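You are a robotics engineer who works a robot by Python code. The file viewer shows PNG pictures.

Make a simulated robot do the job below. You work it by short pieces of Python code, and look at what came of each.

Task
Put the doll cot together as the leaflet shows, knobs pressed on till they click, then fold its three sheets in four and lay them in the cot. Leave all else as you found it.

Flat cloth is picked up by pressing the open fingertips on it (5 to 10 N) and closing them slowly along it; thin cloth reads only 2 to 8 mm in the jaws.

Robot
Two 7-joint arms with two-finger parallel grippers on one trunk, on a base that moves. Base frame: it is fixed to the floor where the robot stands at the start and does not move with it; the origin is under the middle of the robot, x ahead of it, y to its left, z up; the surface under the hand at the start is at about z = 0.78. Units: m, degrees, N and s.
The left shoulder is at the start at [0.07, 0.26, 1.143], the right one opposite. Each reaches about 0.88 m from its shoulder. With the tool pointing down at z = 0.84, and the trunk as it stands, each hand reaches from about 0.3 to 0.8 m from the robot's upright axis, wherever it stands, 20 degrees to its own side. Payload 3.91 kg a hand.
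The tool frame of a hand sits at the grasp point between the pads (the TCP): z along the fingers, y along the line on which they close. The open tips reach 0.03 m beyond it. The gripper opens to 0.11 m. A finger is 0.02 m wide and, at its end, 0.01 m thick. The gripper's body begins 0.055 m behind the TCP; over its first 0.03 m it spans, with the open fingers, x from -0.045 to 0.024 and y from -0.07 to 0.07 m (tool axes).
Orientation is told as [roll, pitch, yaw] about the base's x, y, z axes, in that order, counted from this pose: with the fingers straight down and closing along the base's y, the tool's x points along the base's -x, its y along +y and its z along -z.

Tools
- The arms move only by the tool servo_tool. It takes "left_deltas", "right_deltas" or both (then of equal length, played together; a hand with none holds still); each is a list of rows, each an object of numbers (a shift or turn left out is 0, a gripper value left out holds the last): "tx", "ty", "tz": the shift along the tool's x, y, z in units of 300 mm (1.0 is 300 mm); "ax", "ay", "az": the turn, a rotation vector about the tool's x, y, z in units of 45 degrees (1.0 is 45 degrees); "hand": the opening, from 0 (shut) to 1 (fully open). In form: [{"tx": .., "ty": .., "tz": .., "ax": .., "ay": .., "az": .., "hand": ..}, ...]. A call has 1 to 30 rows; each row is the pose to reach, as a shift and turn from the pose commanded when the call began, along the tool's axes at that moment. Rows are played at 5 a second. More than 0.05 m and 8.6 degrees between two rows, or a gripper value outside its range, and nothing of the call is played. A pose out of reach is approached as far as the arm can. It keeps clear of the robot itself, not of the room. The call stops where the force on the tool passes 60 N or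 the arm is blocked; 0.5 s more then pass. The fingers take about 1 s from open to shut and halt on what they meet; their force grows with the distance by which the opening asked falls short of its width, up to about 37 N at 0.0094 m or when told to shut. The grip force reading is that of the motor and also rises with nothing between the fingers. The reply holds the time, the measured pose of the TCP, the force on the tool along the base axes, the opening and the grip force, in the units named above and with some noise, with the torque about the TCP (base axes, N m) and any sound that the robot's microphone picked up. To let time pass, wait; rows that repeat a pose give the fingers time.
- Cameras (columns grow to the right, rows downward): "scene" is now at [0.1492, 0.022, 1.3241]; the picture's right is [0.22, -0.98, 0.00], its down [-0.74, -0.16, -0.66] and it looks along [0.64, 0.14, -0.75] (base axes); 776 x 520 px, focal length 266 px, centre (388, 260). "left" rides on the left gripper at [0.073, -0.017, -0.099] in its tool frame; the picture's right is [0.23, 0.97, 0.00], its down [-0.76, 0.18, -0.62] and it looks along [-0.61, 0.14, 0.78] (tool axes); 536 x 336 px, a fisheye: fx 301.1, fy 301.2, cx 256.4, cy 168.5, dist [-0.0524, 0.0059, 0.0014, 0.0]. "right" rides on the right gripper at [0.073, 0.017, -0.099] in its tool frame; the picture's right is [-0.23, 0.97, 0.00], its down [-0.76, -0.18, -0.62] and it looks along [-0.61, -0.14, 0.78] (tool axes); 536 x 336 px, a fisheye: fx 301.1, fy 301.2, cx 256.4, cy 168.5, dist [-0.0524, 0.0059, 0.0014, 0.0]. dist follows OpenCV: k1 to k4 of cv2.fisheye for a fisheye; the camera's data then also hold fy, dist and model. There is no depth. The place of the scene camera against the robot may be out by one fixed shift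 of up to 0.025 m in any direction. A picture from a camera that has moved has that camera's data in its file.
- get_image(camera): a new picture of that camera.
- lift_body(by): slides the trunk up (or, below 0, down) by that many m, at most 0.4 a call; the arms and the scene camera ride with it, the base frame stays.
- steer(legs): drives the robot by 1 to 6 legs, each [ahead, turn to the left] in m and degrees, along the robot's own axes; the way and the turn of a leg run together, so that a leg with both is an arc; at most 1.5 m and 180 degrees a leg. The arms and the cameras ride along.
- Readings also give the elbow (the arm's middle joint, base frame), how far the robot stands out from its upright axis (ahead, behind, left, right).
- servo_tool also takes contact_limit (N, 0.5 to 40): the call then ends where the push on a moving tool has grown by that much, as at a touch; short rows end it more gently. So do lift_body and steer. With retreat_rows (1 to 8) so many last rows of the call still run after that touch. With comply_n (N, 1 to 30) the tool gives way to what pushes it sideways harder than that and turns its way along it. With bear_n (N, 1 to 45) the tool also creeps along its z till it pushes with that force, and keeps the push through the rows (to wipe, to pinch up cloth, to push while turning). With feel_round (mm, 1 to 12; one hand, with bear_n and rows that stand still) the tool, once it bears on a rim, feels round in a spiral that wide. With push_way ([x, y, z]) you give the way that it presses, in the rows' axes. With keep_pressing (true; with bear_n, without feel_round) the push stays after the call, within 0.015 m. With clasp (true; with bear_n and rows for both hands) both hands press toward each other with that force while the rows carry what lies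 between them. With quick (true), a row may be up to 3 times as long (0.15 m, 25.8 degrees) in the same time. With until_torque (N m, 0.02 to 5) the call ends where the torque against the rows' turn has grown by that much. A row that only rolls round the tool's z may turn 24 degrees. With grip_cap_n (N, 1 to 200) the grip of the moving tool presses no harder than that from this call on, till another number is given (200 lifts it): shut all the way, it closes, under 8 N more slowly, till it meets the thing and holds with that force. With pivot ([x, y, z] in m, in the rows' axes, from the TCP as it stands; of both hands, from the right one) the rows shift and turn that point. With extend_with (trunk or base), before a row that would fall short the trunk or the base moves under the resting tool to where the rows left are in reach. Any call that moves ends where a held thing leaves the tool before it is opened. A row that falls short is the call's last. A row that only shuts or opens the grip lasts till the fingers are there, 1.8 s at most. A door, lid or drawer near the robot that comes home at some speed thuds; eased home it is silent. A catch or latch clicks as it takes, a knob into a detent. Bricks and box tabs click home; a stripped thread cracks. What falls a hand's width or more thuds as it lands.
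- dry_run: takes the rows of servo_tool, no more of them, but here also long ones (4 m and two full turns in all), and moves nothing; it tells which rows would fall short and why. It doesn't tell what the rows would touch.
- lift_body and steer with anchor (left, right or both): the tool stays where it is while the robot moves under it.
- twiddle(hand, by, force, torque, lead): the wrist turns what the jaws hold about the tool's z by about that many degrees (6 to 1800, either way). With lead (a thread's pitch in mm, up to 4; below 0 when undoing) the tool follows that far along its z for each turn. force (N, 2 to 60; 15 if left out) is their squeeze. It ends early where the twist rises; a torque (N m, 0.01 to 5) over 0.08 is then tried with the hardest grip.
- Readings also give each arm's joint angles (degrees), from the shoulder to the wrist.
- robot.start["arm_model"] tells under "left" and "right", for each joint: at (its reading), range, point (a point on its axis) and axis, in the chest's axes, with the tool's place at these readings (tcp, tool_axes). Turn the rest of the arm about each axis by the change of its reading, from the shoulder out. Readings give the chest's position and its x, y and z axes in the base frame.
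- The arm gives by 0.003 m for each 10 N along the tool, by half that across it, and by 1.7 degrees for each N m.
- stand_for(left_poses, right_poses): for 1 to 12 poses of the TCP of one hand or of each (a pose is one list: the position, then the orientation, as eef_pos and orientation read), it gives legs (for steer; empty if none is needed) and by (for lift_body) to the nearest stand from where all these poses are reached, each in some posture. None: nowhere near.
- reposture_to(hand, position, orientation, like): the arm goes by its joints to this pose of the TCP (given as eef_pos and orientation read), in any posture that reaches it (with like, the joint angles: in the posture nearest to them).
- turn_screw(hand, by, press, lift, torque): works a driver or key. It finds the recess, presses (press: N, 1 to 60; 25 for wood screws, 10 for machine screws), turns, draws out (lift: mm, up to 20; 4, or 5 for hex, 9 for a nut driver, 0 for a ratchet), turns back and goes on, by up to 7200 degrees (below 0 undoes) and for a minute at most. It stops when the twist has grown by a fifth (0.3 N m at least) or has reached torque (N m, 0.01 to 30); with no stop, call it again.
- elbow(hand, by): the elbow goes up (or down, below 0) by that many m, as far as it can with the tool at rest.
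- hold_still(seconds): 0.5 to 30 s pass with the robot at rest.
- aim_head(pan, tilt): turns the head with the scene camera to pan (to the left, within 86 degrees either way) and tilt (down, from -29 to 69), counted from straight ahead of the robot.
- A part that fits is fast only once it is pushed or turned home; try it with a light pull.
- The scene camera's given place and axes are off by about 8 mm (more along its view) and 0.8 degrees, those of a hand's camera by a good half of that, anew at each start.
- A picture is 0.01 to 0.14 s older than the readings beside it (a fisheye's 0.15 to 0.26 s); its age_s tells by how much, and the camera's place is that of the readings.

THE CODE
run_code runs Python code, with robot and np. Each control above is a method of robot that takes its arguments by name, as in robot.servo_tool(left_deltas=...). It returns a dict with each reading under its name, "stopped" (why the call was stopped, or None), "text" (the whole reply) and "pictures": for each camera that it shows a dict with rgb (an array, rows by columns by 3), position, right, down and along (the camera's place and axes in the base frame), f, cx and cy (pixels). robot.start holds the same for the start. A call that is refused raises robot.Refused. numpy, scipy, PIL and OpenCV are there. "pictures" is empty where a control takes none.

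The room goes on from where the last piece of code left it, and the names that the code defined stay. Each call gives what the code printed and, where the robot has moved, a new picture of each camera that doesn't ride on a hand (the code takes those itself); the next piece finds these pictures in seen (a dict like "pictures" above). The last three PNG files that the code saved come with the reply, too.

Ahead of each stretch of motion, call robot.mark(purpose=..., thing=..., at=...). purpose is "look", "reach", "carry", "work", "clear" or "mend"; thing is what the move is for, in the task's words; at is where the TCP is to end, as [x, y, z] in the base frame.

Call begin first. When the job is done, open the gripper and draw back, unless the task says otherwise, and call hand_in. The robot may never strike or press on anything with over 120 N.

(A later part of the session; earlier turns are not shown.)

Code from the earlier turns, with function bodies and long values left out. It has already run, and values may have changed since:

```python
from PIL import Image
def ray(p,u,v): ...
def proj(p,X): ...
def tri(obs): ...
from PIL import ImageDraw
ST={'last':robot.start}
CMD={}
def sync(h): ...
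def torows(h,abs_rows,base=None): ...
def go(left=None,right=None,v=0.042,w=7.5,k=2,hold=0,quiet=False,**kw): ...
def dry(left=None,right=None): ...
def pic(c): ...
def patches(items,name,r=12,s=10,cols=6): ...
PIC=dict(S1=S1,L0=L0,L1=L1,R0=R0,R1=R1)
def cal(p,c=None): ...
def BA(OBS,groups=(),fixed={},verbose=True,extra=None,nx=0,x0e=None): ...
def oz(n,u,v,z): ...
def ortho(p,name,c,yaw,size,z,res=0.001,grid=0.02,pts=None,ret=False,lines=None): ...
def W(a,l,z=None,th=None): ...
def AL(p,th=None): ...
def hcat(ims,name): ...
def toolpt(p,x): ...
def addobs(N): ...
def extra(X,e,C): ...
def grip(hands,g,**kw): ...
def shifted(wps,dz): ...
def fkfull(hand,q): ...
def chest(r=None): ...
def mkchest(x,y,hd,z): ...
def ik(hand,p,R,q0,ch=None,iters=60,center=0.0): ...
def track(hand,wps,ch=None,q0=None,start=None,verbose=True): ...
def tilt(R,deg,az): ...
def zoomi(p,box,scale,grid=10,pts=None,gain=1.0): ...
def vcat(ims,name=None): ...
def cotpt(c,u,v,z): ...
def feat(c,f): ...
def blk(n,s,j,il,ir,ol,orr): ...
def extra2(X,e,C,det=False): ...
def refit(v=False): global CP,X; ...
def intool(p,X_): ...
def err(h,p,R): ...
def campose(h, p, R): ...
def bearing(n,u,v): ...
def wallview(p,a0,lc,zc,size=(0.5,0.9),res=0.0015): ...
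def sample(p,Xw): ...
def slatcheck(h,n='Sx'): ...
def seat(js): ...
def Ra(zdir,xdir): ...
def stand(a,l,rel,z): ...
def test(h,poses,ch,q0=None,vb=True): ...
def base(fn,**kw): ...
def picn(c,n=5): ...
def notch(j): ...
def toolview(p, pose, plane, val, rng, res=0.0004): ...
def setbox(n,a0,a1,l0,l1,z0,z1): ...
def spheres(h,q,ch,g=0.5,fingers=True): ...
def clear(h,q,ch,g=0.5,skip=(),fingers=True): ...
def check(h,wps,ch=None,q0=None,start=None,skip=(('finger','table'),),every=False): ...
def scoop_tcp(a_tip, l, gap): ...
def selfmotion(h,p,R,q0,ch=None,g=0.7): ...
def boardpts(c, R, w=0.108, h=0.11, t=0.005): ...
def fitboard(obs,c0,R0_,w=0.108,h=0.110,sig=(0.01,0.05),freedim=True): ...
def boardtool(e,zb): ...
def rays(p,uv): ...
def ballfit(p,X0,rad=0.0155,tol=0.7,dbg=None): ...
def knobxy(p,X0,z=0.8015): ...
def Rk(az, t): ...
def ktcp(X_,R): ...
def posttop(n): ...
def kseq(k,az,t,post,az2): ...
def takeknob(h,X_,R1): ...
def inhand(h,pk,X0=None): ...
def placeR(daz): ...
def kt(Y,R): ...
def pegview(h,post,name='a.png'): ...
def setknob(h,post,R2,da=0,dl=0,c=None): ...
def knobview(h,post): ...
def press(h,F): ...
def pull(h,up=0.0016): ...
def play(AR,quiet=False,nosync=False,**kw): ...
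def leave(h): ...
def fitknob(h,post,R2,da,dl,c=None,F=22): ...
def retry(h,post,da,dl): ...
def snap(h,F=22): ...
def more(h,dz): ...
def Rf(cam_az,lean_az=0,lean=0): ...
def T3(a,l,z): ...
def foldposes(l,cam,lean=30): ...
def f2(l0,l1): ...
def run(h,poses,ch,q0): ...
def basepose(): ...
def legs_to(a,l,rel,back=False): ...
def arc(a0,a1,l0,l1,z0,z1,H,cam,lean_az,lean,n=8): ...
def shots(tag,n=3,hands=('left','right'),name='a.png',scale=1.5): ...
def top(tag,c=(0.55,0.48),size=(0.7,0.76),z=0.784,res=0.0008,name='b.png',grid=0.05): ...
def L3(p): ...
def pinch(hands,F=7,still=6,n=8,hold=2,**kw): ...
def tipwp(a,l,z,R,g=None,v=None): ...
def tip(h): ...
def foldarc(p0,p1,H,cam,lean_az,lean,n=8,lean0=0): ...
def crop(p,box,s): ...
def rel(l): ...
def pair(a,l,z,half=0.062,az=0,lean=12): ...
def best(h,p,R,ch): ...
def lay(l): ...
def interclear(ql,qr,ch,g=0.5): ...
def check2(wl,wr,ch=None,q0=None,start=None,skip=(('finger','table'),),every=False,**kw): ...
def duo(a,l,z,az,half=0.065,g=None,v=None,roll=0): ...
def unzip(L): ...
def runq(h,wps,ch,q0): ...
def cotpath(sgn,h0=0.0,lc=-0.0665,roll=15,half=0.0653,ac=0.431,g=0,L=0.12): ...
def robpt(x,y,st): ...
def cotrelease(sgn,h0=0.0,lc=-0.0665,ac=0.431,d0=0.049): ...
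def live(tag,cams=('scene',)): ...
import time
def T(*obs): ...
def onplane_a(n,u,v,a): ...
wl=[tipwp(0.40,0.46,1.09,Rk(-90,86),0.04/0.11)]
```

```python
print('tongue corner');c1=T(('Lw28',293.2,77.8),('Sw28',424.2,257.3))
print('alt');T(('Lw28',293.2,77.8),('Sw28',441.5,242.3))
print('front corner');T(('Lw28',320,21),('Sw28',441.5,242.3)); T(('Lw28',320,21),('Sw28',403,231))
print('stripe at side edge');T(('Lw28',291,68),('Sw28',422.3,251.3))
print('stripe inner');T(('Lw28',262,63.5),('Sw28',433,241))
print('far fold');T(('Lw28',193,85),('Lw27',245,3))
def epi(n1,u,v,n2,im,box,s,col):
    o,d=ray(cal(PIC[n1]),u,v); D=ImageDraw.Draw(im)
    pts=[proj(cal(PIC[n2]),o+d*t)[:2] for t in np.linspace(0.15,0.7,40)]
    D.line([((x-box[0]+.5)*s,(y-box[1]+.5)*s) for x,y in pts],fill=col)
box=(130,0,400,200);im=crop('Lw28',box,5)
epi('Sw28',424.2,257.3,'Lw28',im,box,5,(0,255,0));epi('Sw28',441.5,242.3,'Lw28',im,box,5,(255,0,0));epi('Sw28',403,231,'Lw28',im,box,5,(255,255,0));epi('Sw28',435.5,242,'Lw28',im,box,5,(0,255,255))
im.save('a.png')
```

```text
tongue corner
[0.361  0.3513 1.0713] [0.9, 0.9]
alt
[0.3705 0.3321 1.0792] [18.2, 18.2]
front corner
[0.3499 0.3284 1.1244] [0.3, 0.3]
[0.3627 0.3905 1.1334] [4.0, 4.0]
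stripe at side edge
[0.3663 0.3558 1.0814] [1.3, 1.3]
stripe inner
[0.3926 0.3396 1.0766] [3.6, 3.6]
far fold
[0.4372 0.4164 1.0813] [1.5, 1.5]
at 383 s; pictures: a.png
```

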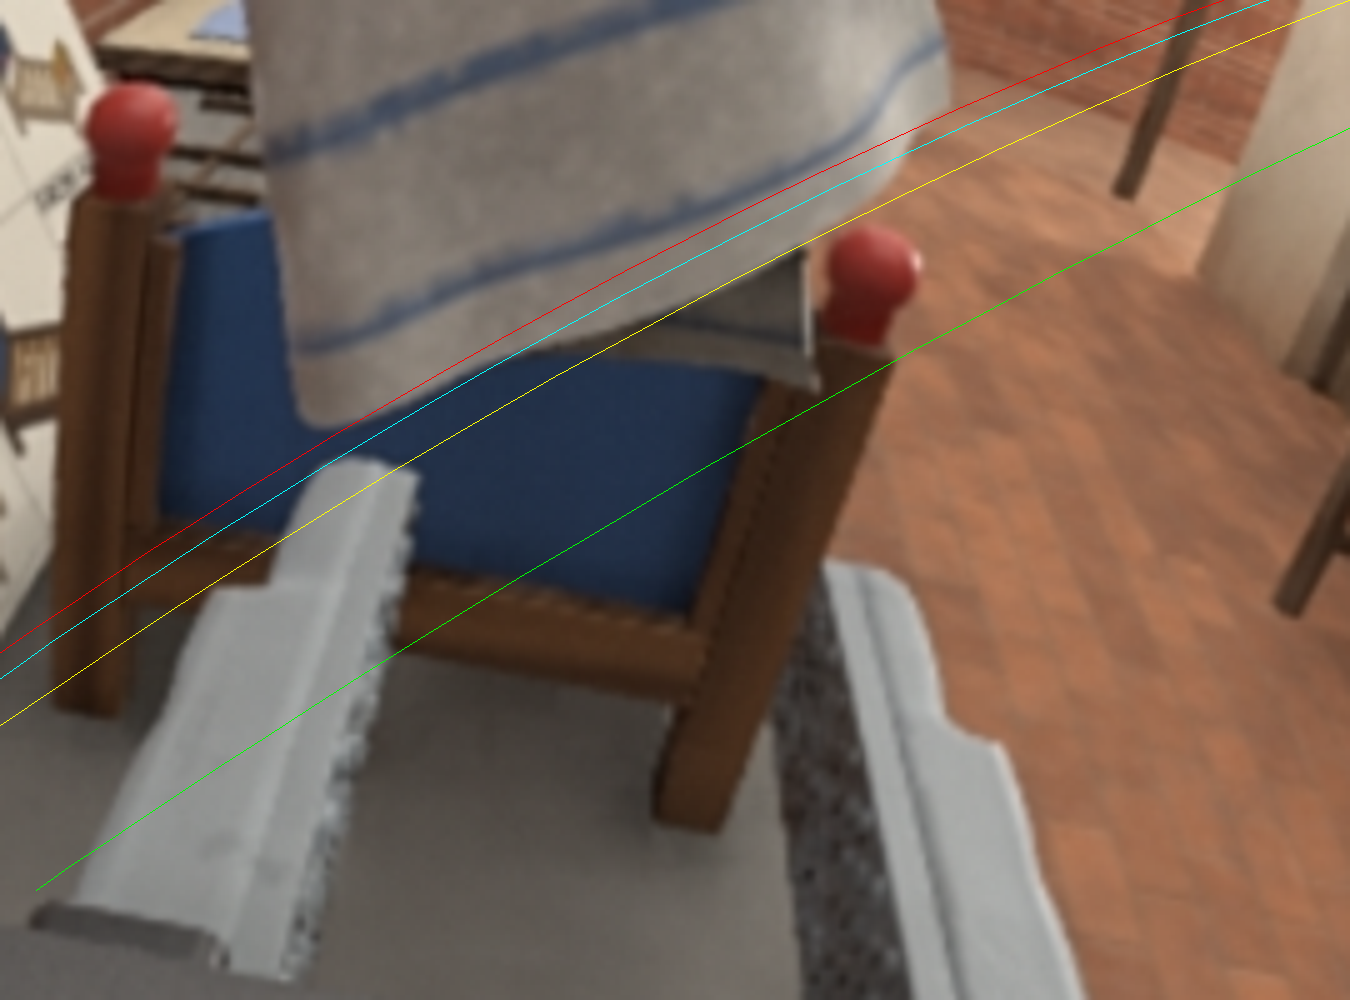

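```python
ch=chest();q0=ST['last']['left_joint angles']
for da in(0,0.05,0.1):
  for az in(-35,-50,-60):
    d=np.array([np.cos(np.radians(az)),np.sin(np.radians(az))]);R=Rk(az,82)
    tg=np.array([0.366+da,0.353])+d*0.022
    o,q=run('left',[('',*tipwp(*(tg-d*0.06),1.09,R)[:2]),('',*tipwp(*tg,1.082,R)[:2])],ch,q0);print(da,az,o,q.round())
```

```text
0 -35 [46, 0] [  -4.  -20.  -15.  140.  -36.  -62. -171.]
0 -50 [27, 0] [  38.   29.  -64.  138.   -2.  -51. -132.]
0 -60 [0, 0] [  62.   38.  -91.  135.    9.  -37. -120.]
0.05 -35 [1, 0] [  13.    2.  -35.  132.   -5.  -60. -167.]
0.05 -50 [0, 0] [  62.   34.  -90.  130.   15.  -44. -122.]
0.05 -60 [0, 0] [  67.   37.  -93.  126.    7.  -29. -113.]
0.1 -35 [0, 0] [  53.   25.  -82.  124.   27.  -56. -139.]
0.1 -50 [0, 0] [  68.   34.  -92.  121.   11.  -37. -113.]
0.1 -60 [0, 0] [  71.   36.  -93.  117.    5.  -22. -109.]
at 383 s; pictures: none, as the robot has not moved
```

```python
sync('right');az=-45;d=np.array([np.cos(np.radians(az)),np.sin(np.radians(az))]);Rg=Rk(az,82)
tg=np.array([0.436,0.353])
q=tip('right')
robot.mark(purpose='mend',thing='white striped sheet',at=L3(T3(0.43,0.36,1.085)))
wl=[tipwp(0.385,0.44,1.088,Rk(-65,84),None),tipwp(*(tg-d*0.045),1.086,Rg,0.04/0.11)]
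wr=[(CMD['right'][0]+T3(0.07,0,0),None,None)]
check2(wl,wr); go(left=wl,right=wr,k=4,quiet=True)
time.sleep(1.5)
PIC['Lw29']=picn('left',4);PIC['Sw29']=picn('scene',4)
a=crop('Lw29',(130,0,400,200),4);b=crop('Sw29',(380,160,480,260),8)
Image.fromarray(np.hstack([np.array(a),np.array(b)])).save('a.png'); print(tip('left'))
```

```text
9 rows; inter (0.194, 'cam', 'finger') ik {'left': 0.0, 'right': 0.0} clear {'left': (0.238, 'finger', 'NL'), 'right': (0.255, 'upper', 'NL')}
  end [  56.   39.  -91.  139.   26.  -50. -135.] [105.  35. -75.  96. -52.  29. -91.]
[0.4041 0.3849 1.0858]
at 386 s; pictures: scene, a.png
```

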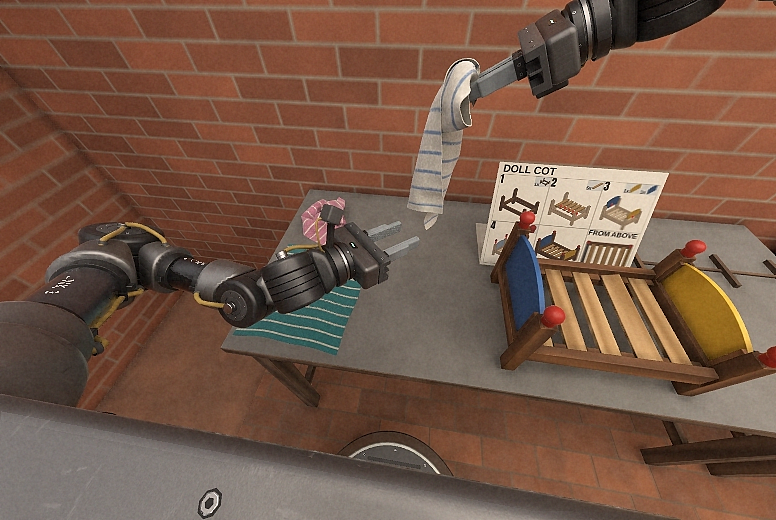

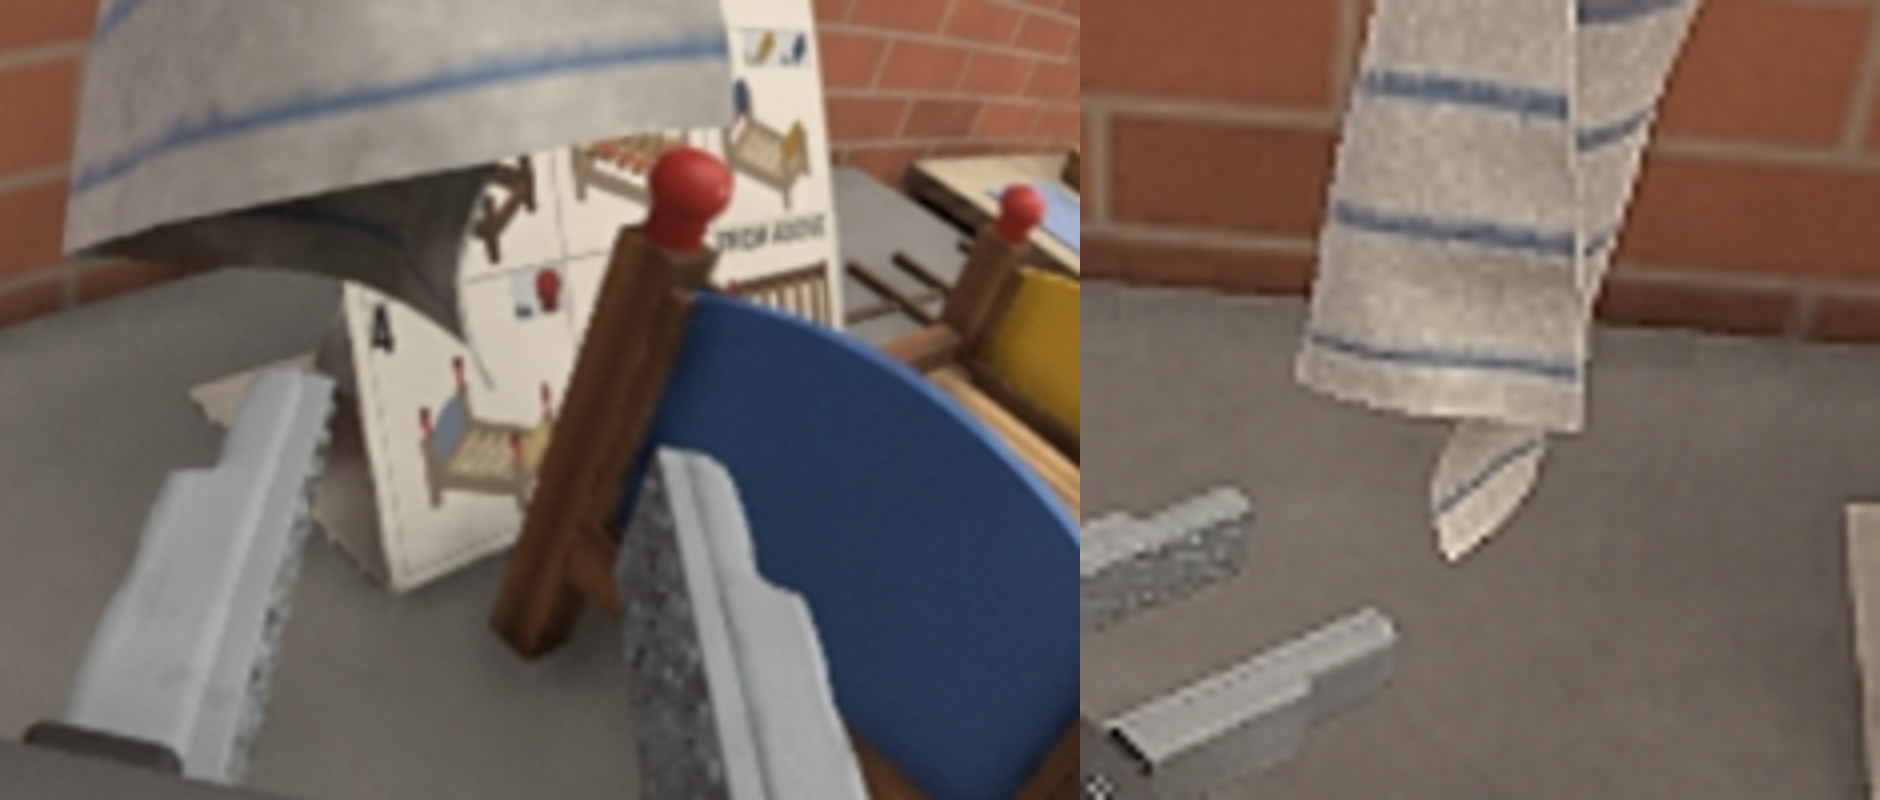

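```python
c1=T(('Lw29',252.8,96.6),('Sw29',426.1,229.5))
tg=c1[:2]+d*0.026; print(tg)
go(left=[tipwp(*tg,c1[2]+0.011,Rg,None,0.018)],k=1,quiet=True)
r=grip(['left'],0)
shots('w30',n=2,scale=1.7)
```

```text
[0.4326 0.3523 1.0712] [1.1, 1.1]
[0.4509 0.3339]
t 388.4 stopped: None base [-0.2079, 0.3113, 21.5] chest z 1.2526
  left [0.272, 0.4868, 1.0867] [1.7, 82.0, 158.0] F [-1.8, 1.0, 2.2] T [0.13, 0.24, -0.01] w 0.002 gf 37.6 q [69.2, 30.5, -101.4, 127.5, 27.8, -49.1, -123.3] el [-0.003, 0.849, 1.126]
  >> left joints allow a turn about the tool's z of: [50.0, -300.0]
at 389 s; pictures: scene, a.png
```

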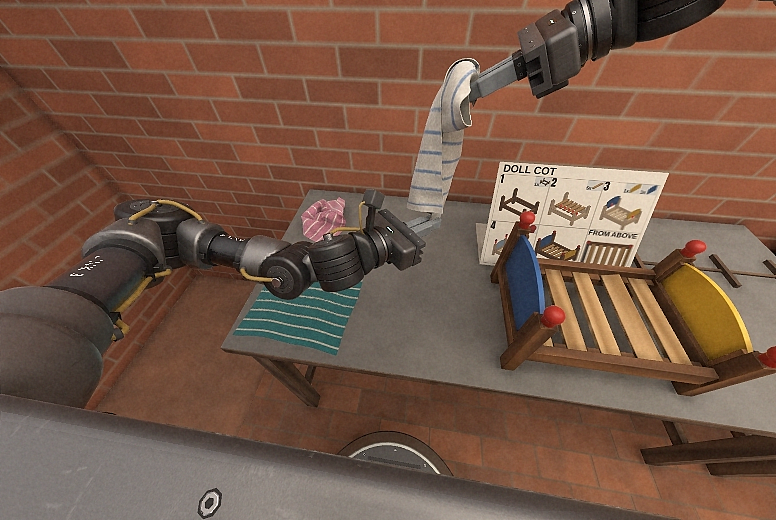

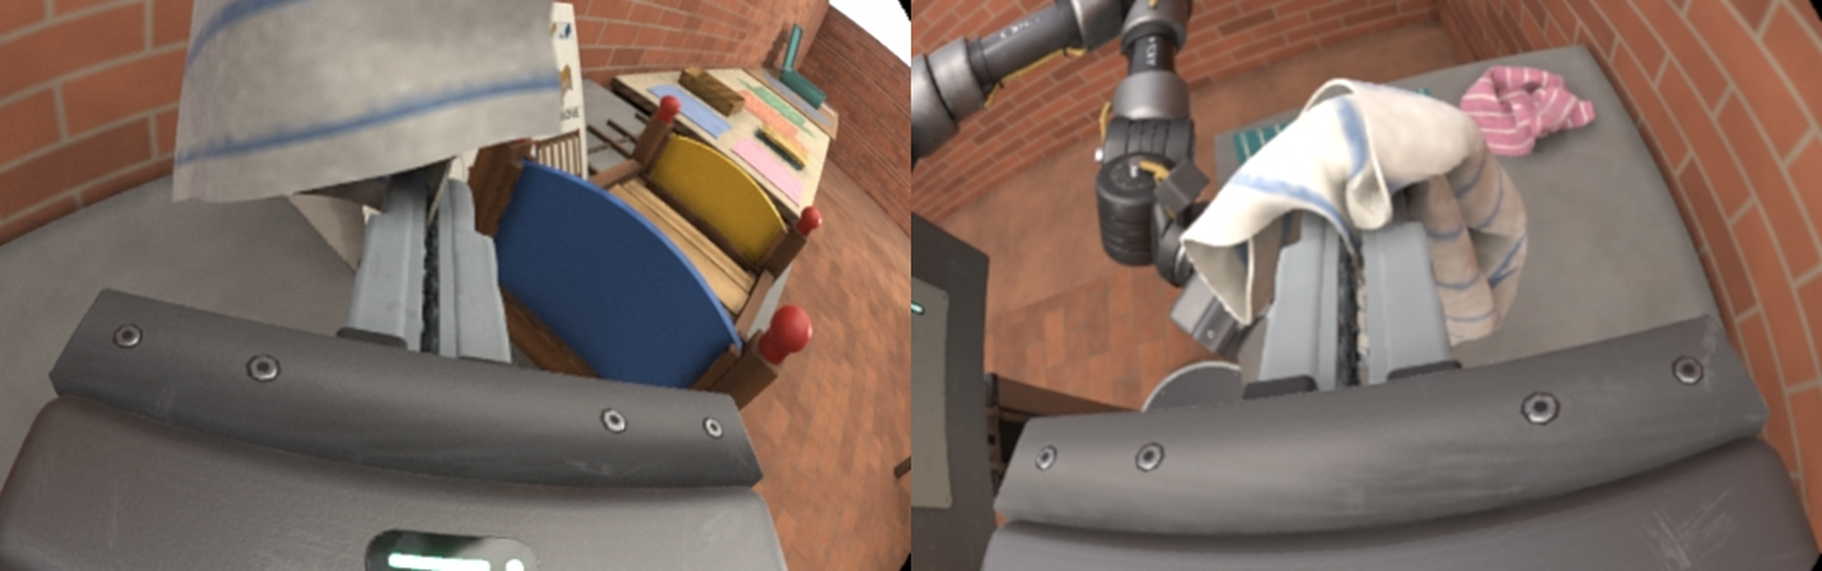

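```python
robot.mark(purpose='mend',thing='white striped sheet',at=L3(T3(0.45,0.45,1.29)))
wl=[tipwp(0.44,0.43,1.14,Rk(-40,55),0),tipwp(0.45,0.46,1.26,Rk(10,8),0)]
wr=[tipwp(0.47,0.29,1.24,Rk(85,62),0),tipwp(0.46,0.30,1.15,Rk(85,70),0)]
check2(wl,wr); go(left=wl,right=wr,v=0.03,quiet=True)
wl=[tipwp(0.45,0.46,1.26,Rk(10,8),0),tipwp(0.45,0.44,1.27,Rf(60),0)]
wr=[tipwp(0.46,0.298,1.15,Rk(85,70),0.4,0.0008),tipwp(0.44,0.23,1.15,Rk(75,75),0.4,0.012)]
check2(wl,wr); go(left=wl,right=wr,v=0.03)
time.sleep(2.4)
PIC['Sw31']=picn('scene',3);PIC['Rw31']=picn('right',3)
a=crop('Sw31',(300,90,460,330),4);b=Image.fromarray(PIC['Rw31']['rgb']).resize((1531,960),Image.BICUBIC).crop((300,0,1300,960))
Image.fromarray(np.hstack([np.array(a),np.array(b)])).save('a.png')
```

```text
15 rows; inter (0.11, 'finger', 'finger') ik {'left': 0.0, 'right': 0.0} clear {'left': (0.22, 'finger', 'blue'), 'right': (0.139, 'block', 'FL')}
  end [ 141.    6. -116.   87.  -74.   44.   -5.] [  80.   47.  -73.  109.  -34.   21. -102.]
11 rows; inter (0.161, 'finger', 'finger') ik {'left': 0.0, 'right': 0.0} clear {'left': (0.385, 'finger', 'FL'), 'right': (0.118, 'block', 'blue')}
  end [ 142.   -1. -125.   75.  -74.   59.   37.] [  71.   61.  -67.  119.  -27.   16. -100.]
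t 395.6 stopped: None base [-0.2079, 0.3113, 21.5] chest z 1.2522
  left [0.2593, 0.5739, 1.3] [0.0, 0.0, -98.7] F [-0.1, -0.3, -0.1] T [0.03, -0.02, -0.04] w 0.002 gf 37.8 q [142.8, -1.2, -126.7, 75.9, -70.4, 59.7, 39.5] el [0.001, 0.637, 1.542]
  right [0.3298, 0.3445, 1.1586] [0.8, 75.0, -82.9] F [0.4, -0.7, -0.5] T [0.06, 0.09, 0.12] w 0.0449 gf 0.0 q [71.0, 61.2, -67.6, 119.4, -26.6, 15.9, -100.1] el [0.257, -0.128, 1.196]
  >> left joints allow a turn about the tool's z of: [230.0, -140.0] | right joints allow a turn about the tool's z of: [270.0, -70.0]
at 400 s; pictures: scene, a.png
```

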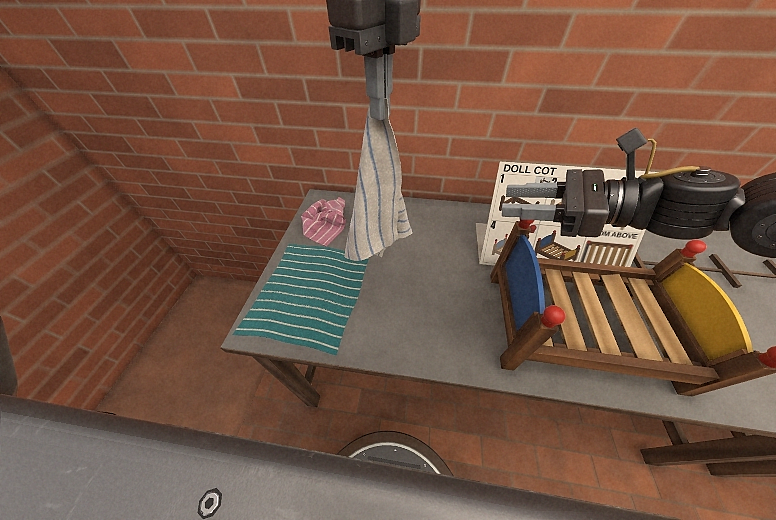

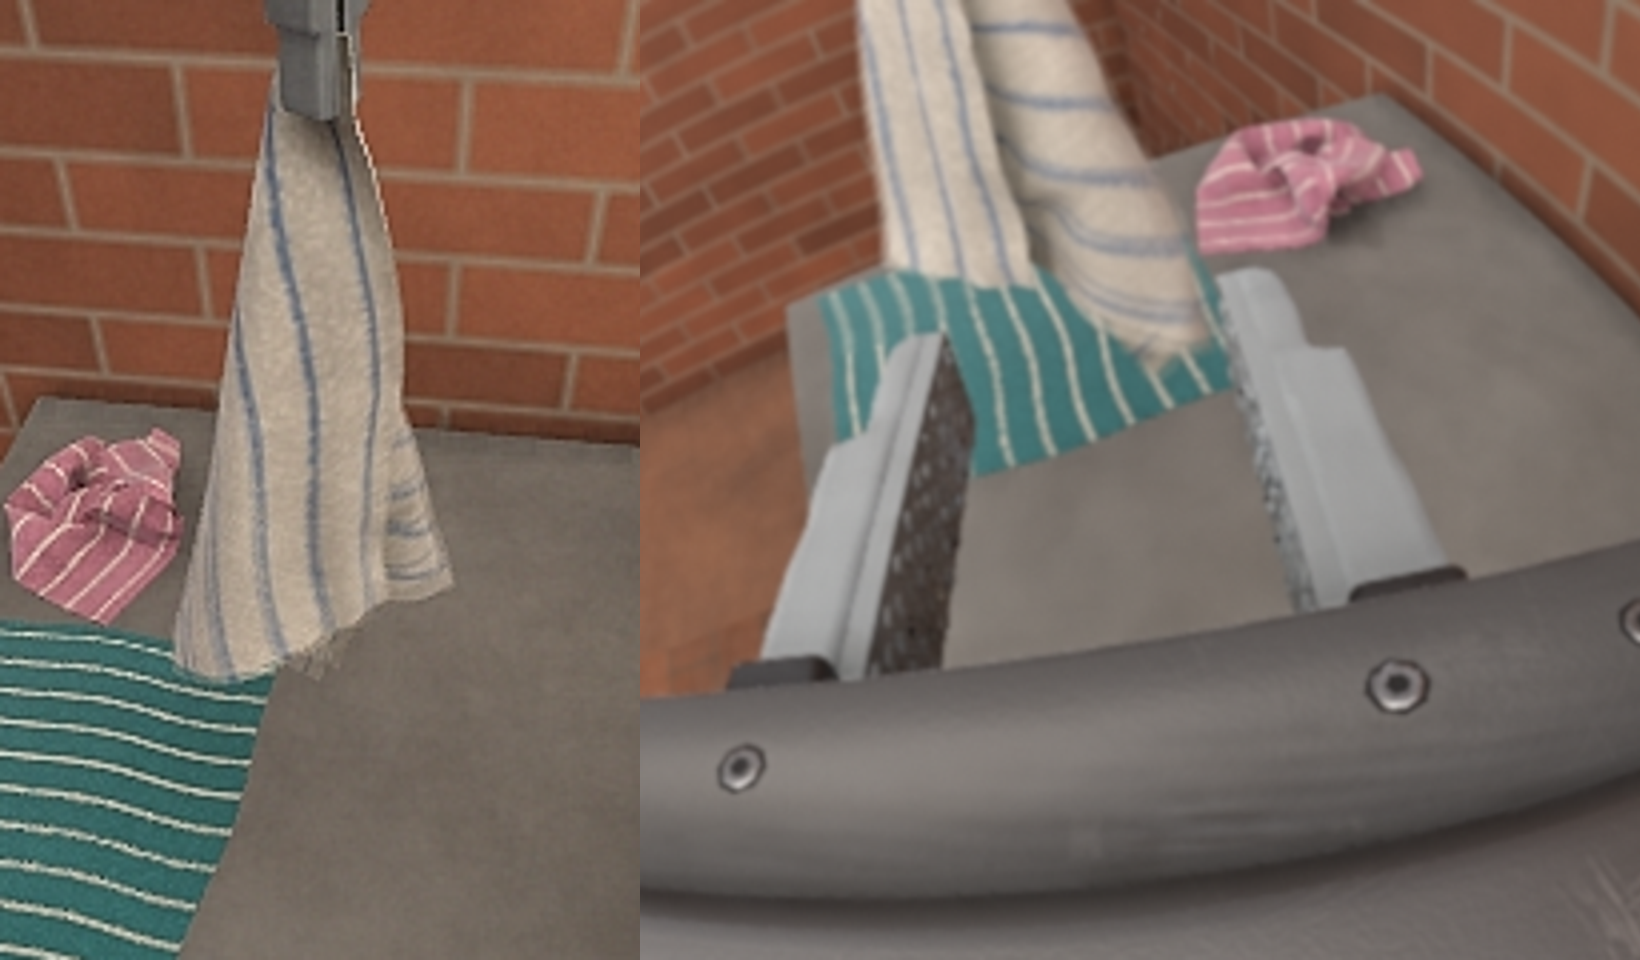

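```python
wl=[tipwp(0.45,0.45,1.35,Rk(-50,12),0)]
wr=[tipwp(0.44,0.29,1.11,Rk(85,82),0.04/0.11)]
check2(wl,wr); dry(left=wl,right=wr); go(left=wl,right=wr,k=4,w=6.5,quiet=True)
time.sleep(2.5)
```

```text
17 rows; inter (0.224, 'finger', 'finger') ik {'left': 0.0, 'right': 0.0} clear {'left': (0.383, 'cam', 'wall'), 'right': (0.081, 'block', 'blue')}
  end [ 152.    6. -127.   78.  -60.   61.  -64.] [  64.   51.  -70.  111.  -22.   24. -110.]
17 rows: every row is in reach
at 405 s; pictures: scene
```

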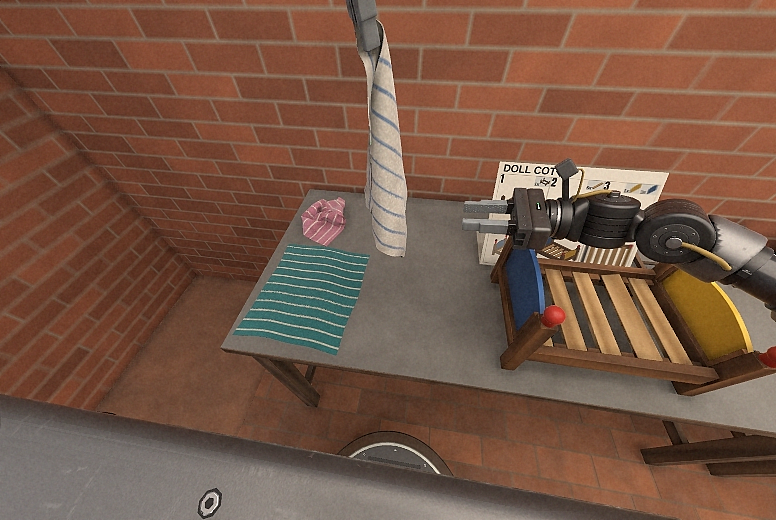

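```python
time.sleep(2.0)
PIC['Sw32']=picn('scene',3);PIC['Rw32']=picn('right',3)
a=crop('Sw32',(300,50,460,290),4);b=crop('Rw32',(140,0,400,240),4)
Image.fromarray(np.hstack([np.array(a),np.array(b)])).save('a.png'); print(tip('left'),tip('right'))
```

```text
[0.4498 0.4502 1.3501] [0.44   0.2893 1.1103]
at 406 s; pictures: a.png
```

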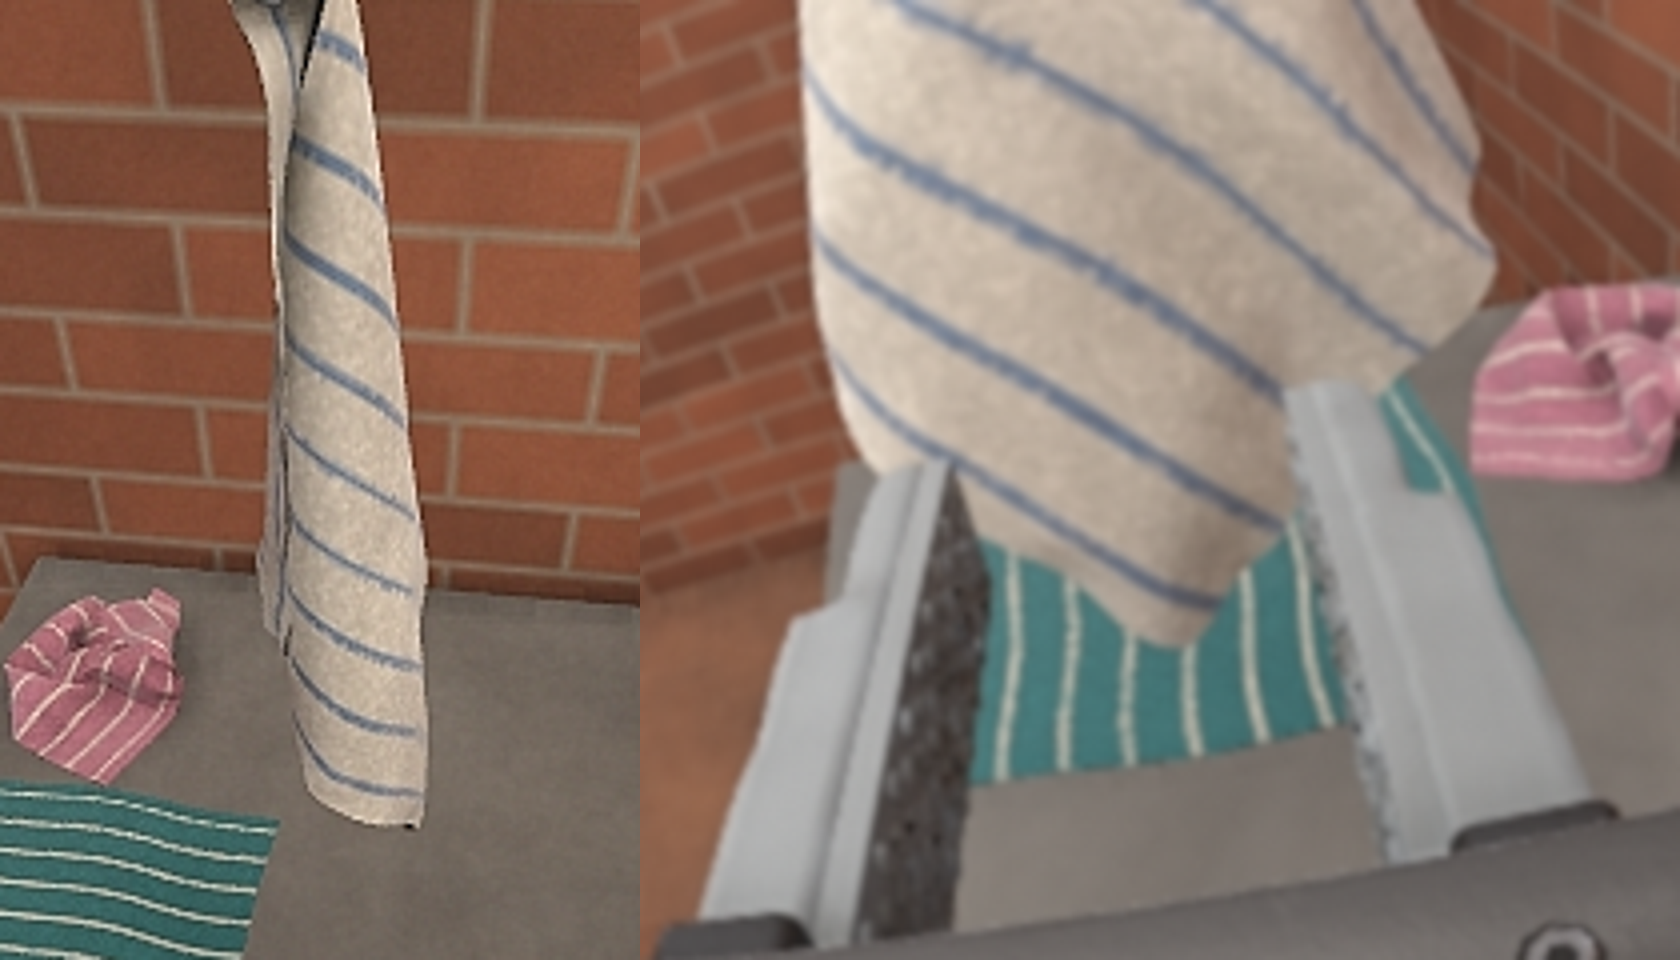

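```python
PIC['Lw32']=picn('left',3)
a=crop('Lw32',(120,0,420,240),4);b=crop('Sw32',(350,160,420,270),9).crop((0,0,630,960))
Image.fromarray(np.hstack([np.array(a),np.array(b)])).save('a.png')
a=crop('Sw31',(335,190,425,270),10);b=crop('Rw31',(180,0,340,160),5)
Image.fromarray(np.hstack([np.array(a),np.array(b)])).save('b.png')
print('earlier: short-edge corner'); T(('Sw31',396,239.6),('Rw31',(1030-640+300)/2.856,288/2.856))
print('now lowest'); T(('Sw32',300+421/4,50+828/4),('Rw32',140+(1185-640)/4,648/4))
```

```text
earlier: short-edge corner
[0.4473 0.413  1.0177] [0.4, 0.4]
now lowest
[0.4389 0.3914 0.9757] [2.6, 2.6]
at 406 s; pictures: a.png, b.png
```

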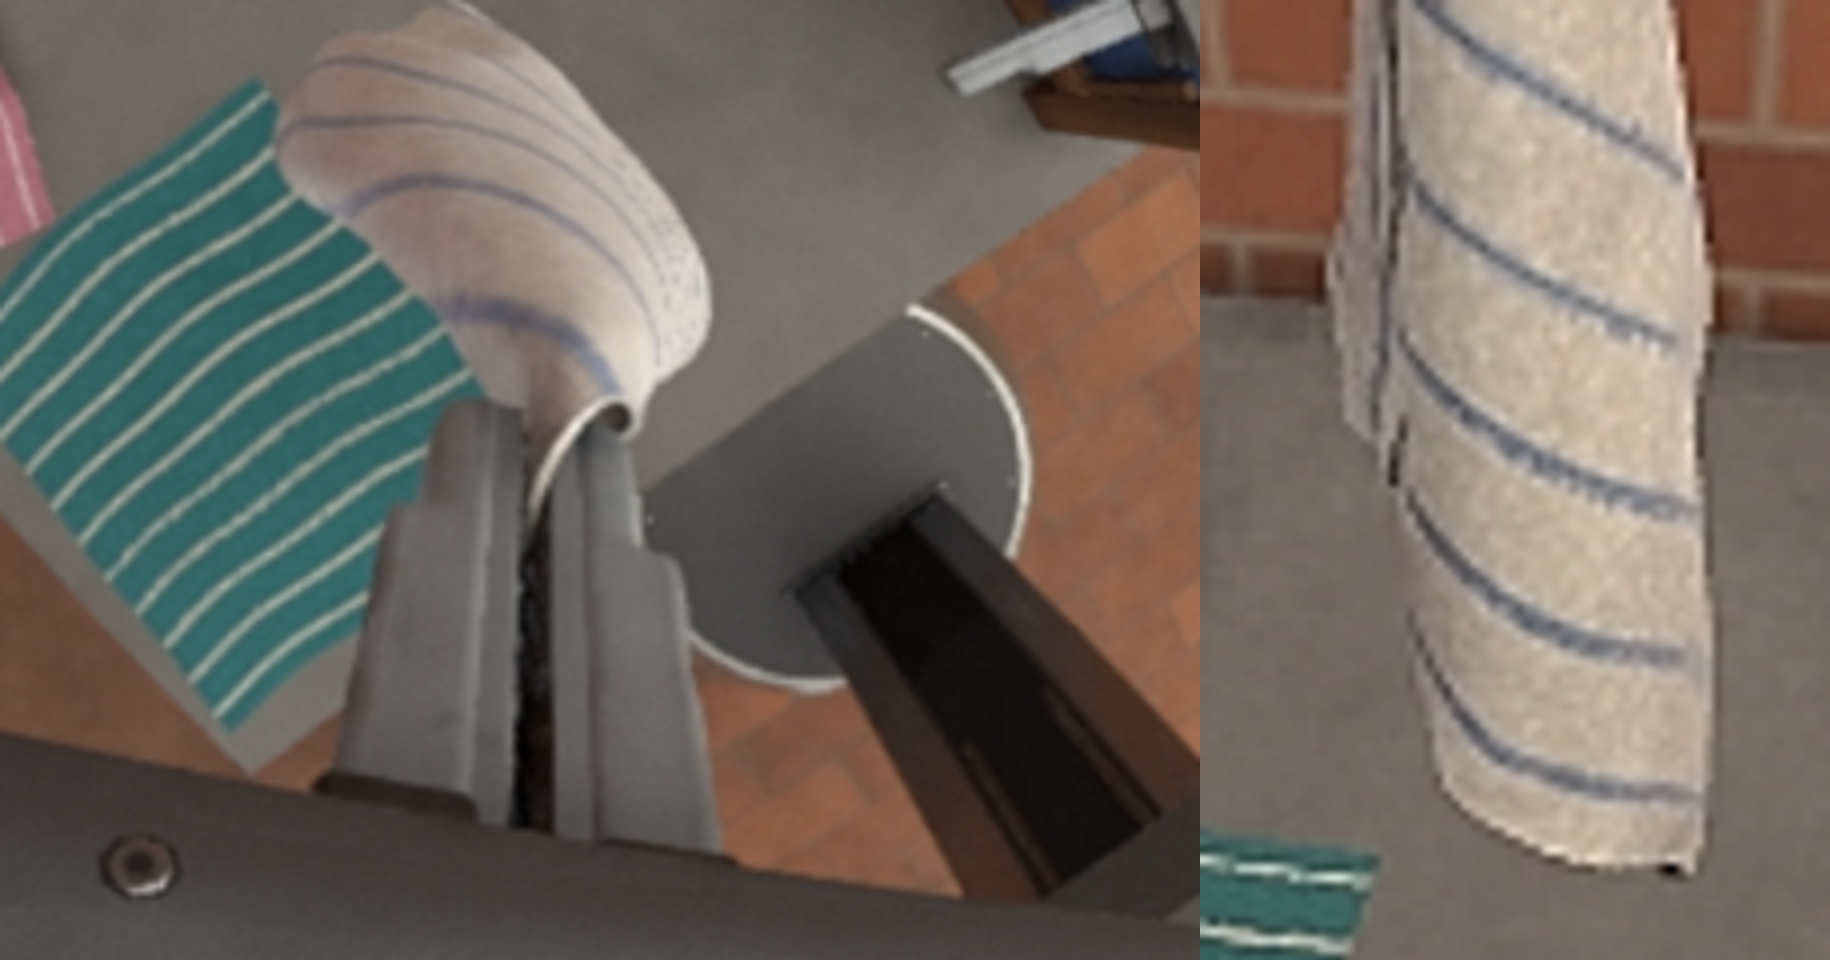

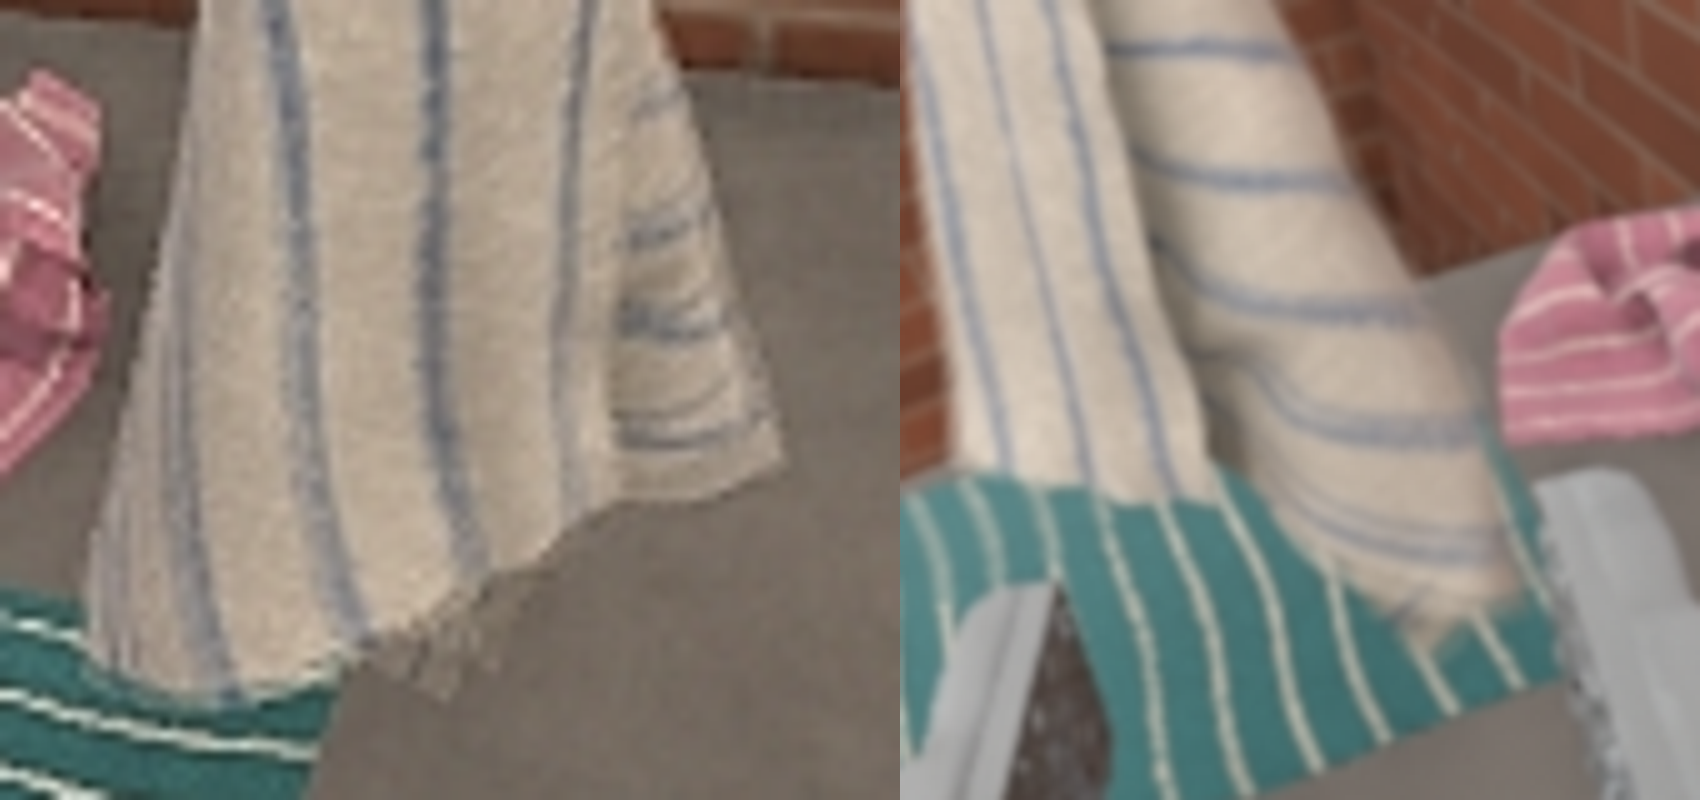

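```python
wl=[tipwp(0.45,0.45,1.35,Rf(12),0)]
check('left',wl); go(left=wl,k=4,w=5.5,quiet=True)
time.sleep(2.5)
```

```text
left min clearance ((0.373, 'cam', 'wall'), 7) worst ik 0.001 end (0.375, 'cam', 'wall') [ 151.  -11. -146.   63.  -68.   81.  -21.]
at 410 s; pictures: scene
```

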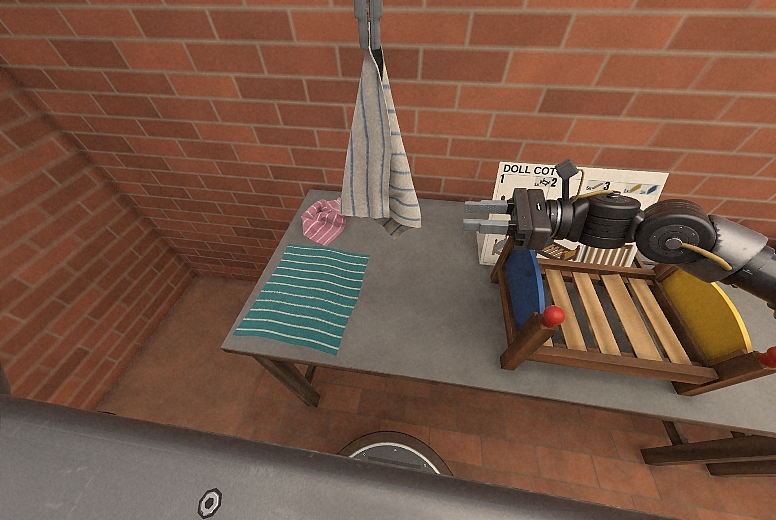

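```python
time.sleep(2.0)
PIC['Sw33']=picn('scene',3);PIC['Rw33']=picn('right',3)
a=crop('Sw33',(330,140,440,260),8);b=crop('Rw33',(140,0,400,240),4)
Image.fromarray(np.hstack([np.array(a),np.array(b)])).save('a.png'); print(tip('left'),tip('right'))
```

```text
[0.4497 0.4493 1.3499] [0.4401 0.2887 1.1101]
at 410 s; pictures: a.png
```

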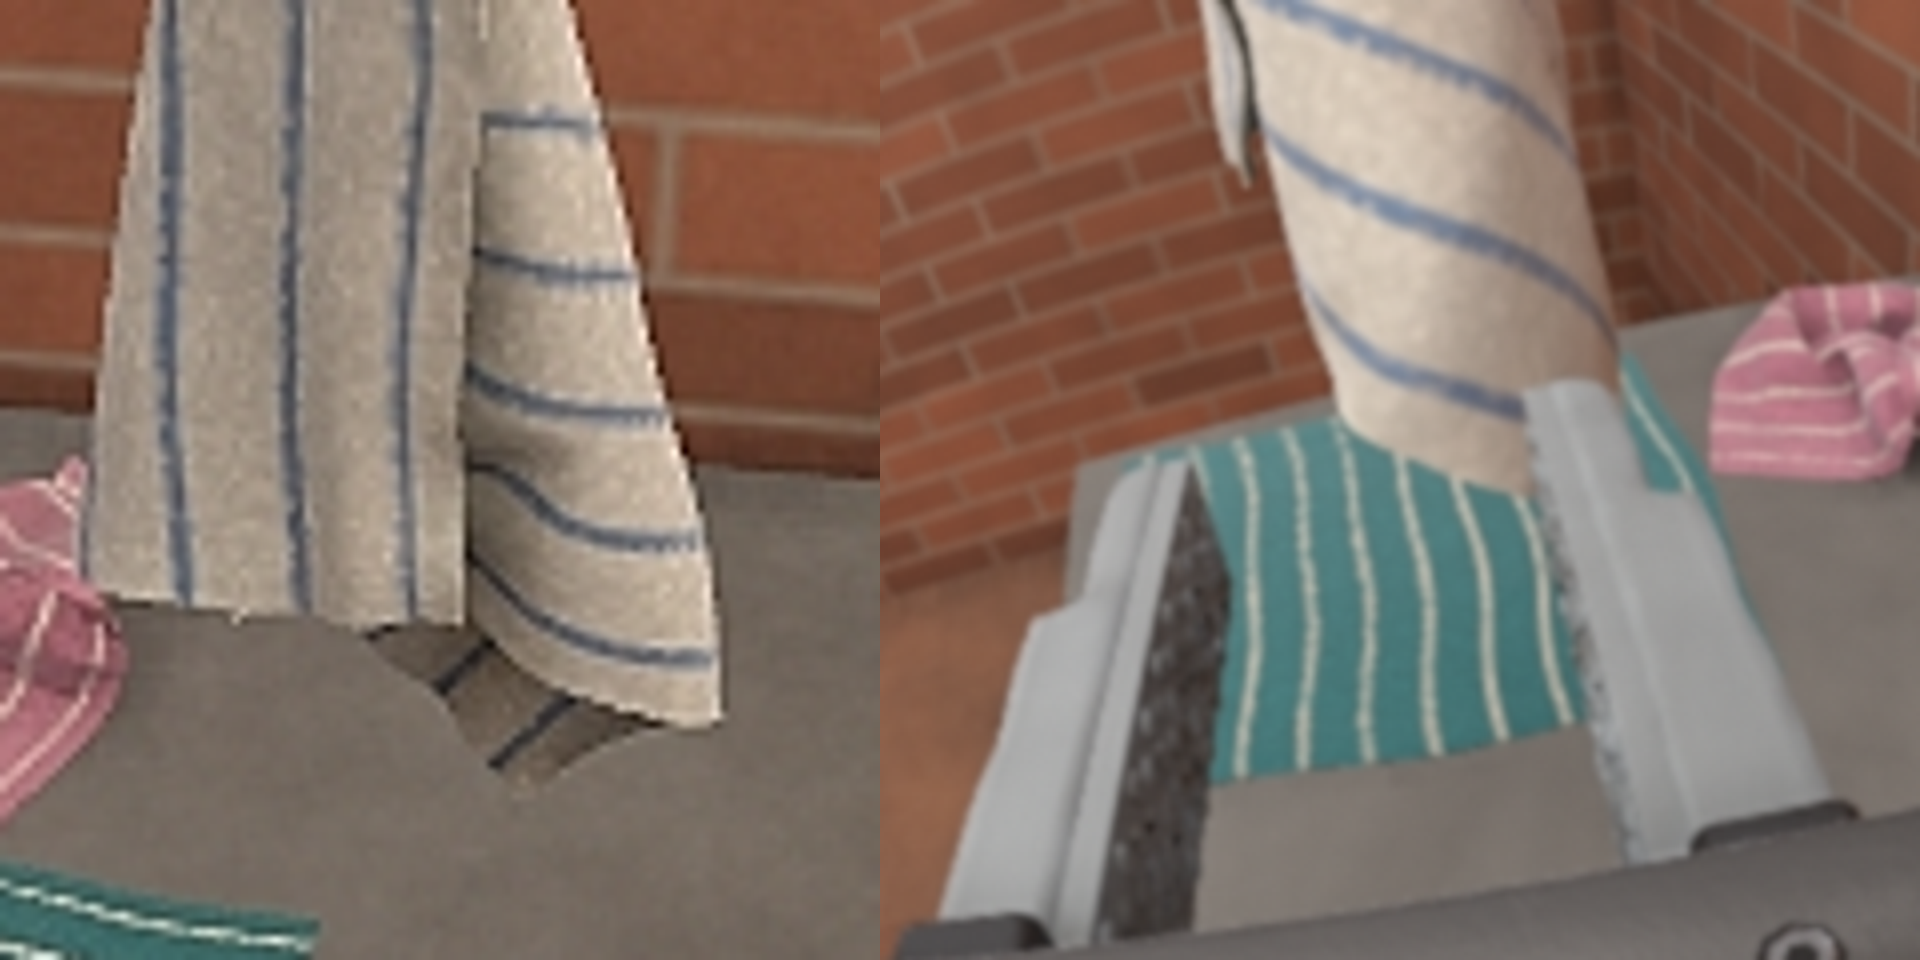

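```python
print('corner');c2=T(('Sw33',387.5,217.7),('Rw33',231.4,46))
box=(140,0,400,240);im=crop('Rw33',box,4)
for (u,v),col in[((387.5,217.7),(0,255,0)),((388.3,208.7),(255,0,0)),((388.3,198),(255,255,0)),((388.3,186.7),(0,255,255)),((419.5,229.5),(255,0,255)),((367.5,216),(255,255,255))]: epi('Sw33',u,v,'Rw33',im,box,4,col)
im.save('a.png')
print('lobe near outline at stripes')
for s_,r_ in[((388.3,208.7),(246.5,73)),((388.3,198),(237,33.5)),((392,220.3),(255,105)),((419.5,229.5),(301,123))]: T(('Sw33',*s_),('Rw33',*r_))
PIC['Lw33']=picn('left',2); crop('Lw33',(120,0,420,240),3).save('b.png')
```

```text
corner
[0.4272 0.4278 1.0973] [1.2, 1.2]
lobe near outline at stripes
[0.4437 0.4233 1.0846] [16.3, 16.3]
[0.4416 0.4258 1.1186] [10.1, 10.1]
[0.4441 0.4143 1.0547] [17.2, 17.2]
[0.4676 0.3661 1.0384] [2.8, 2.8]
at 410 s; pictures: a.png, b.png
```

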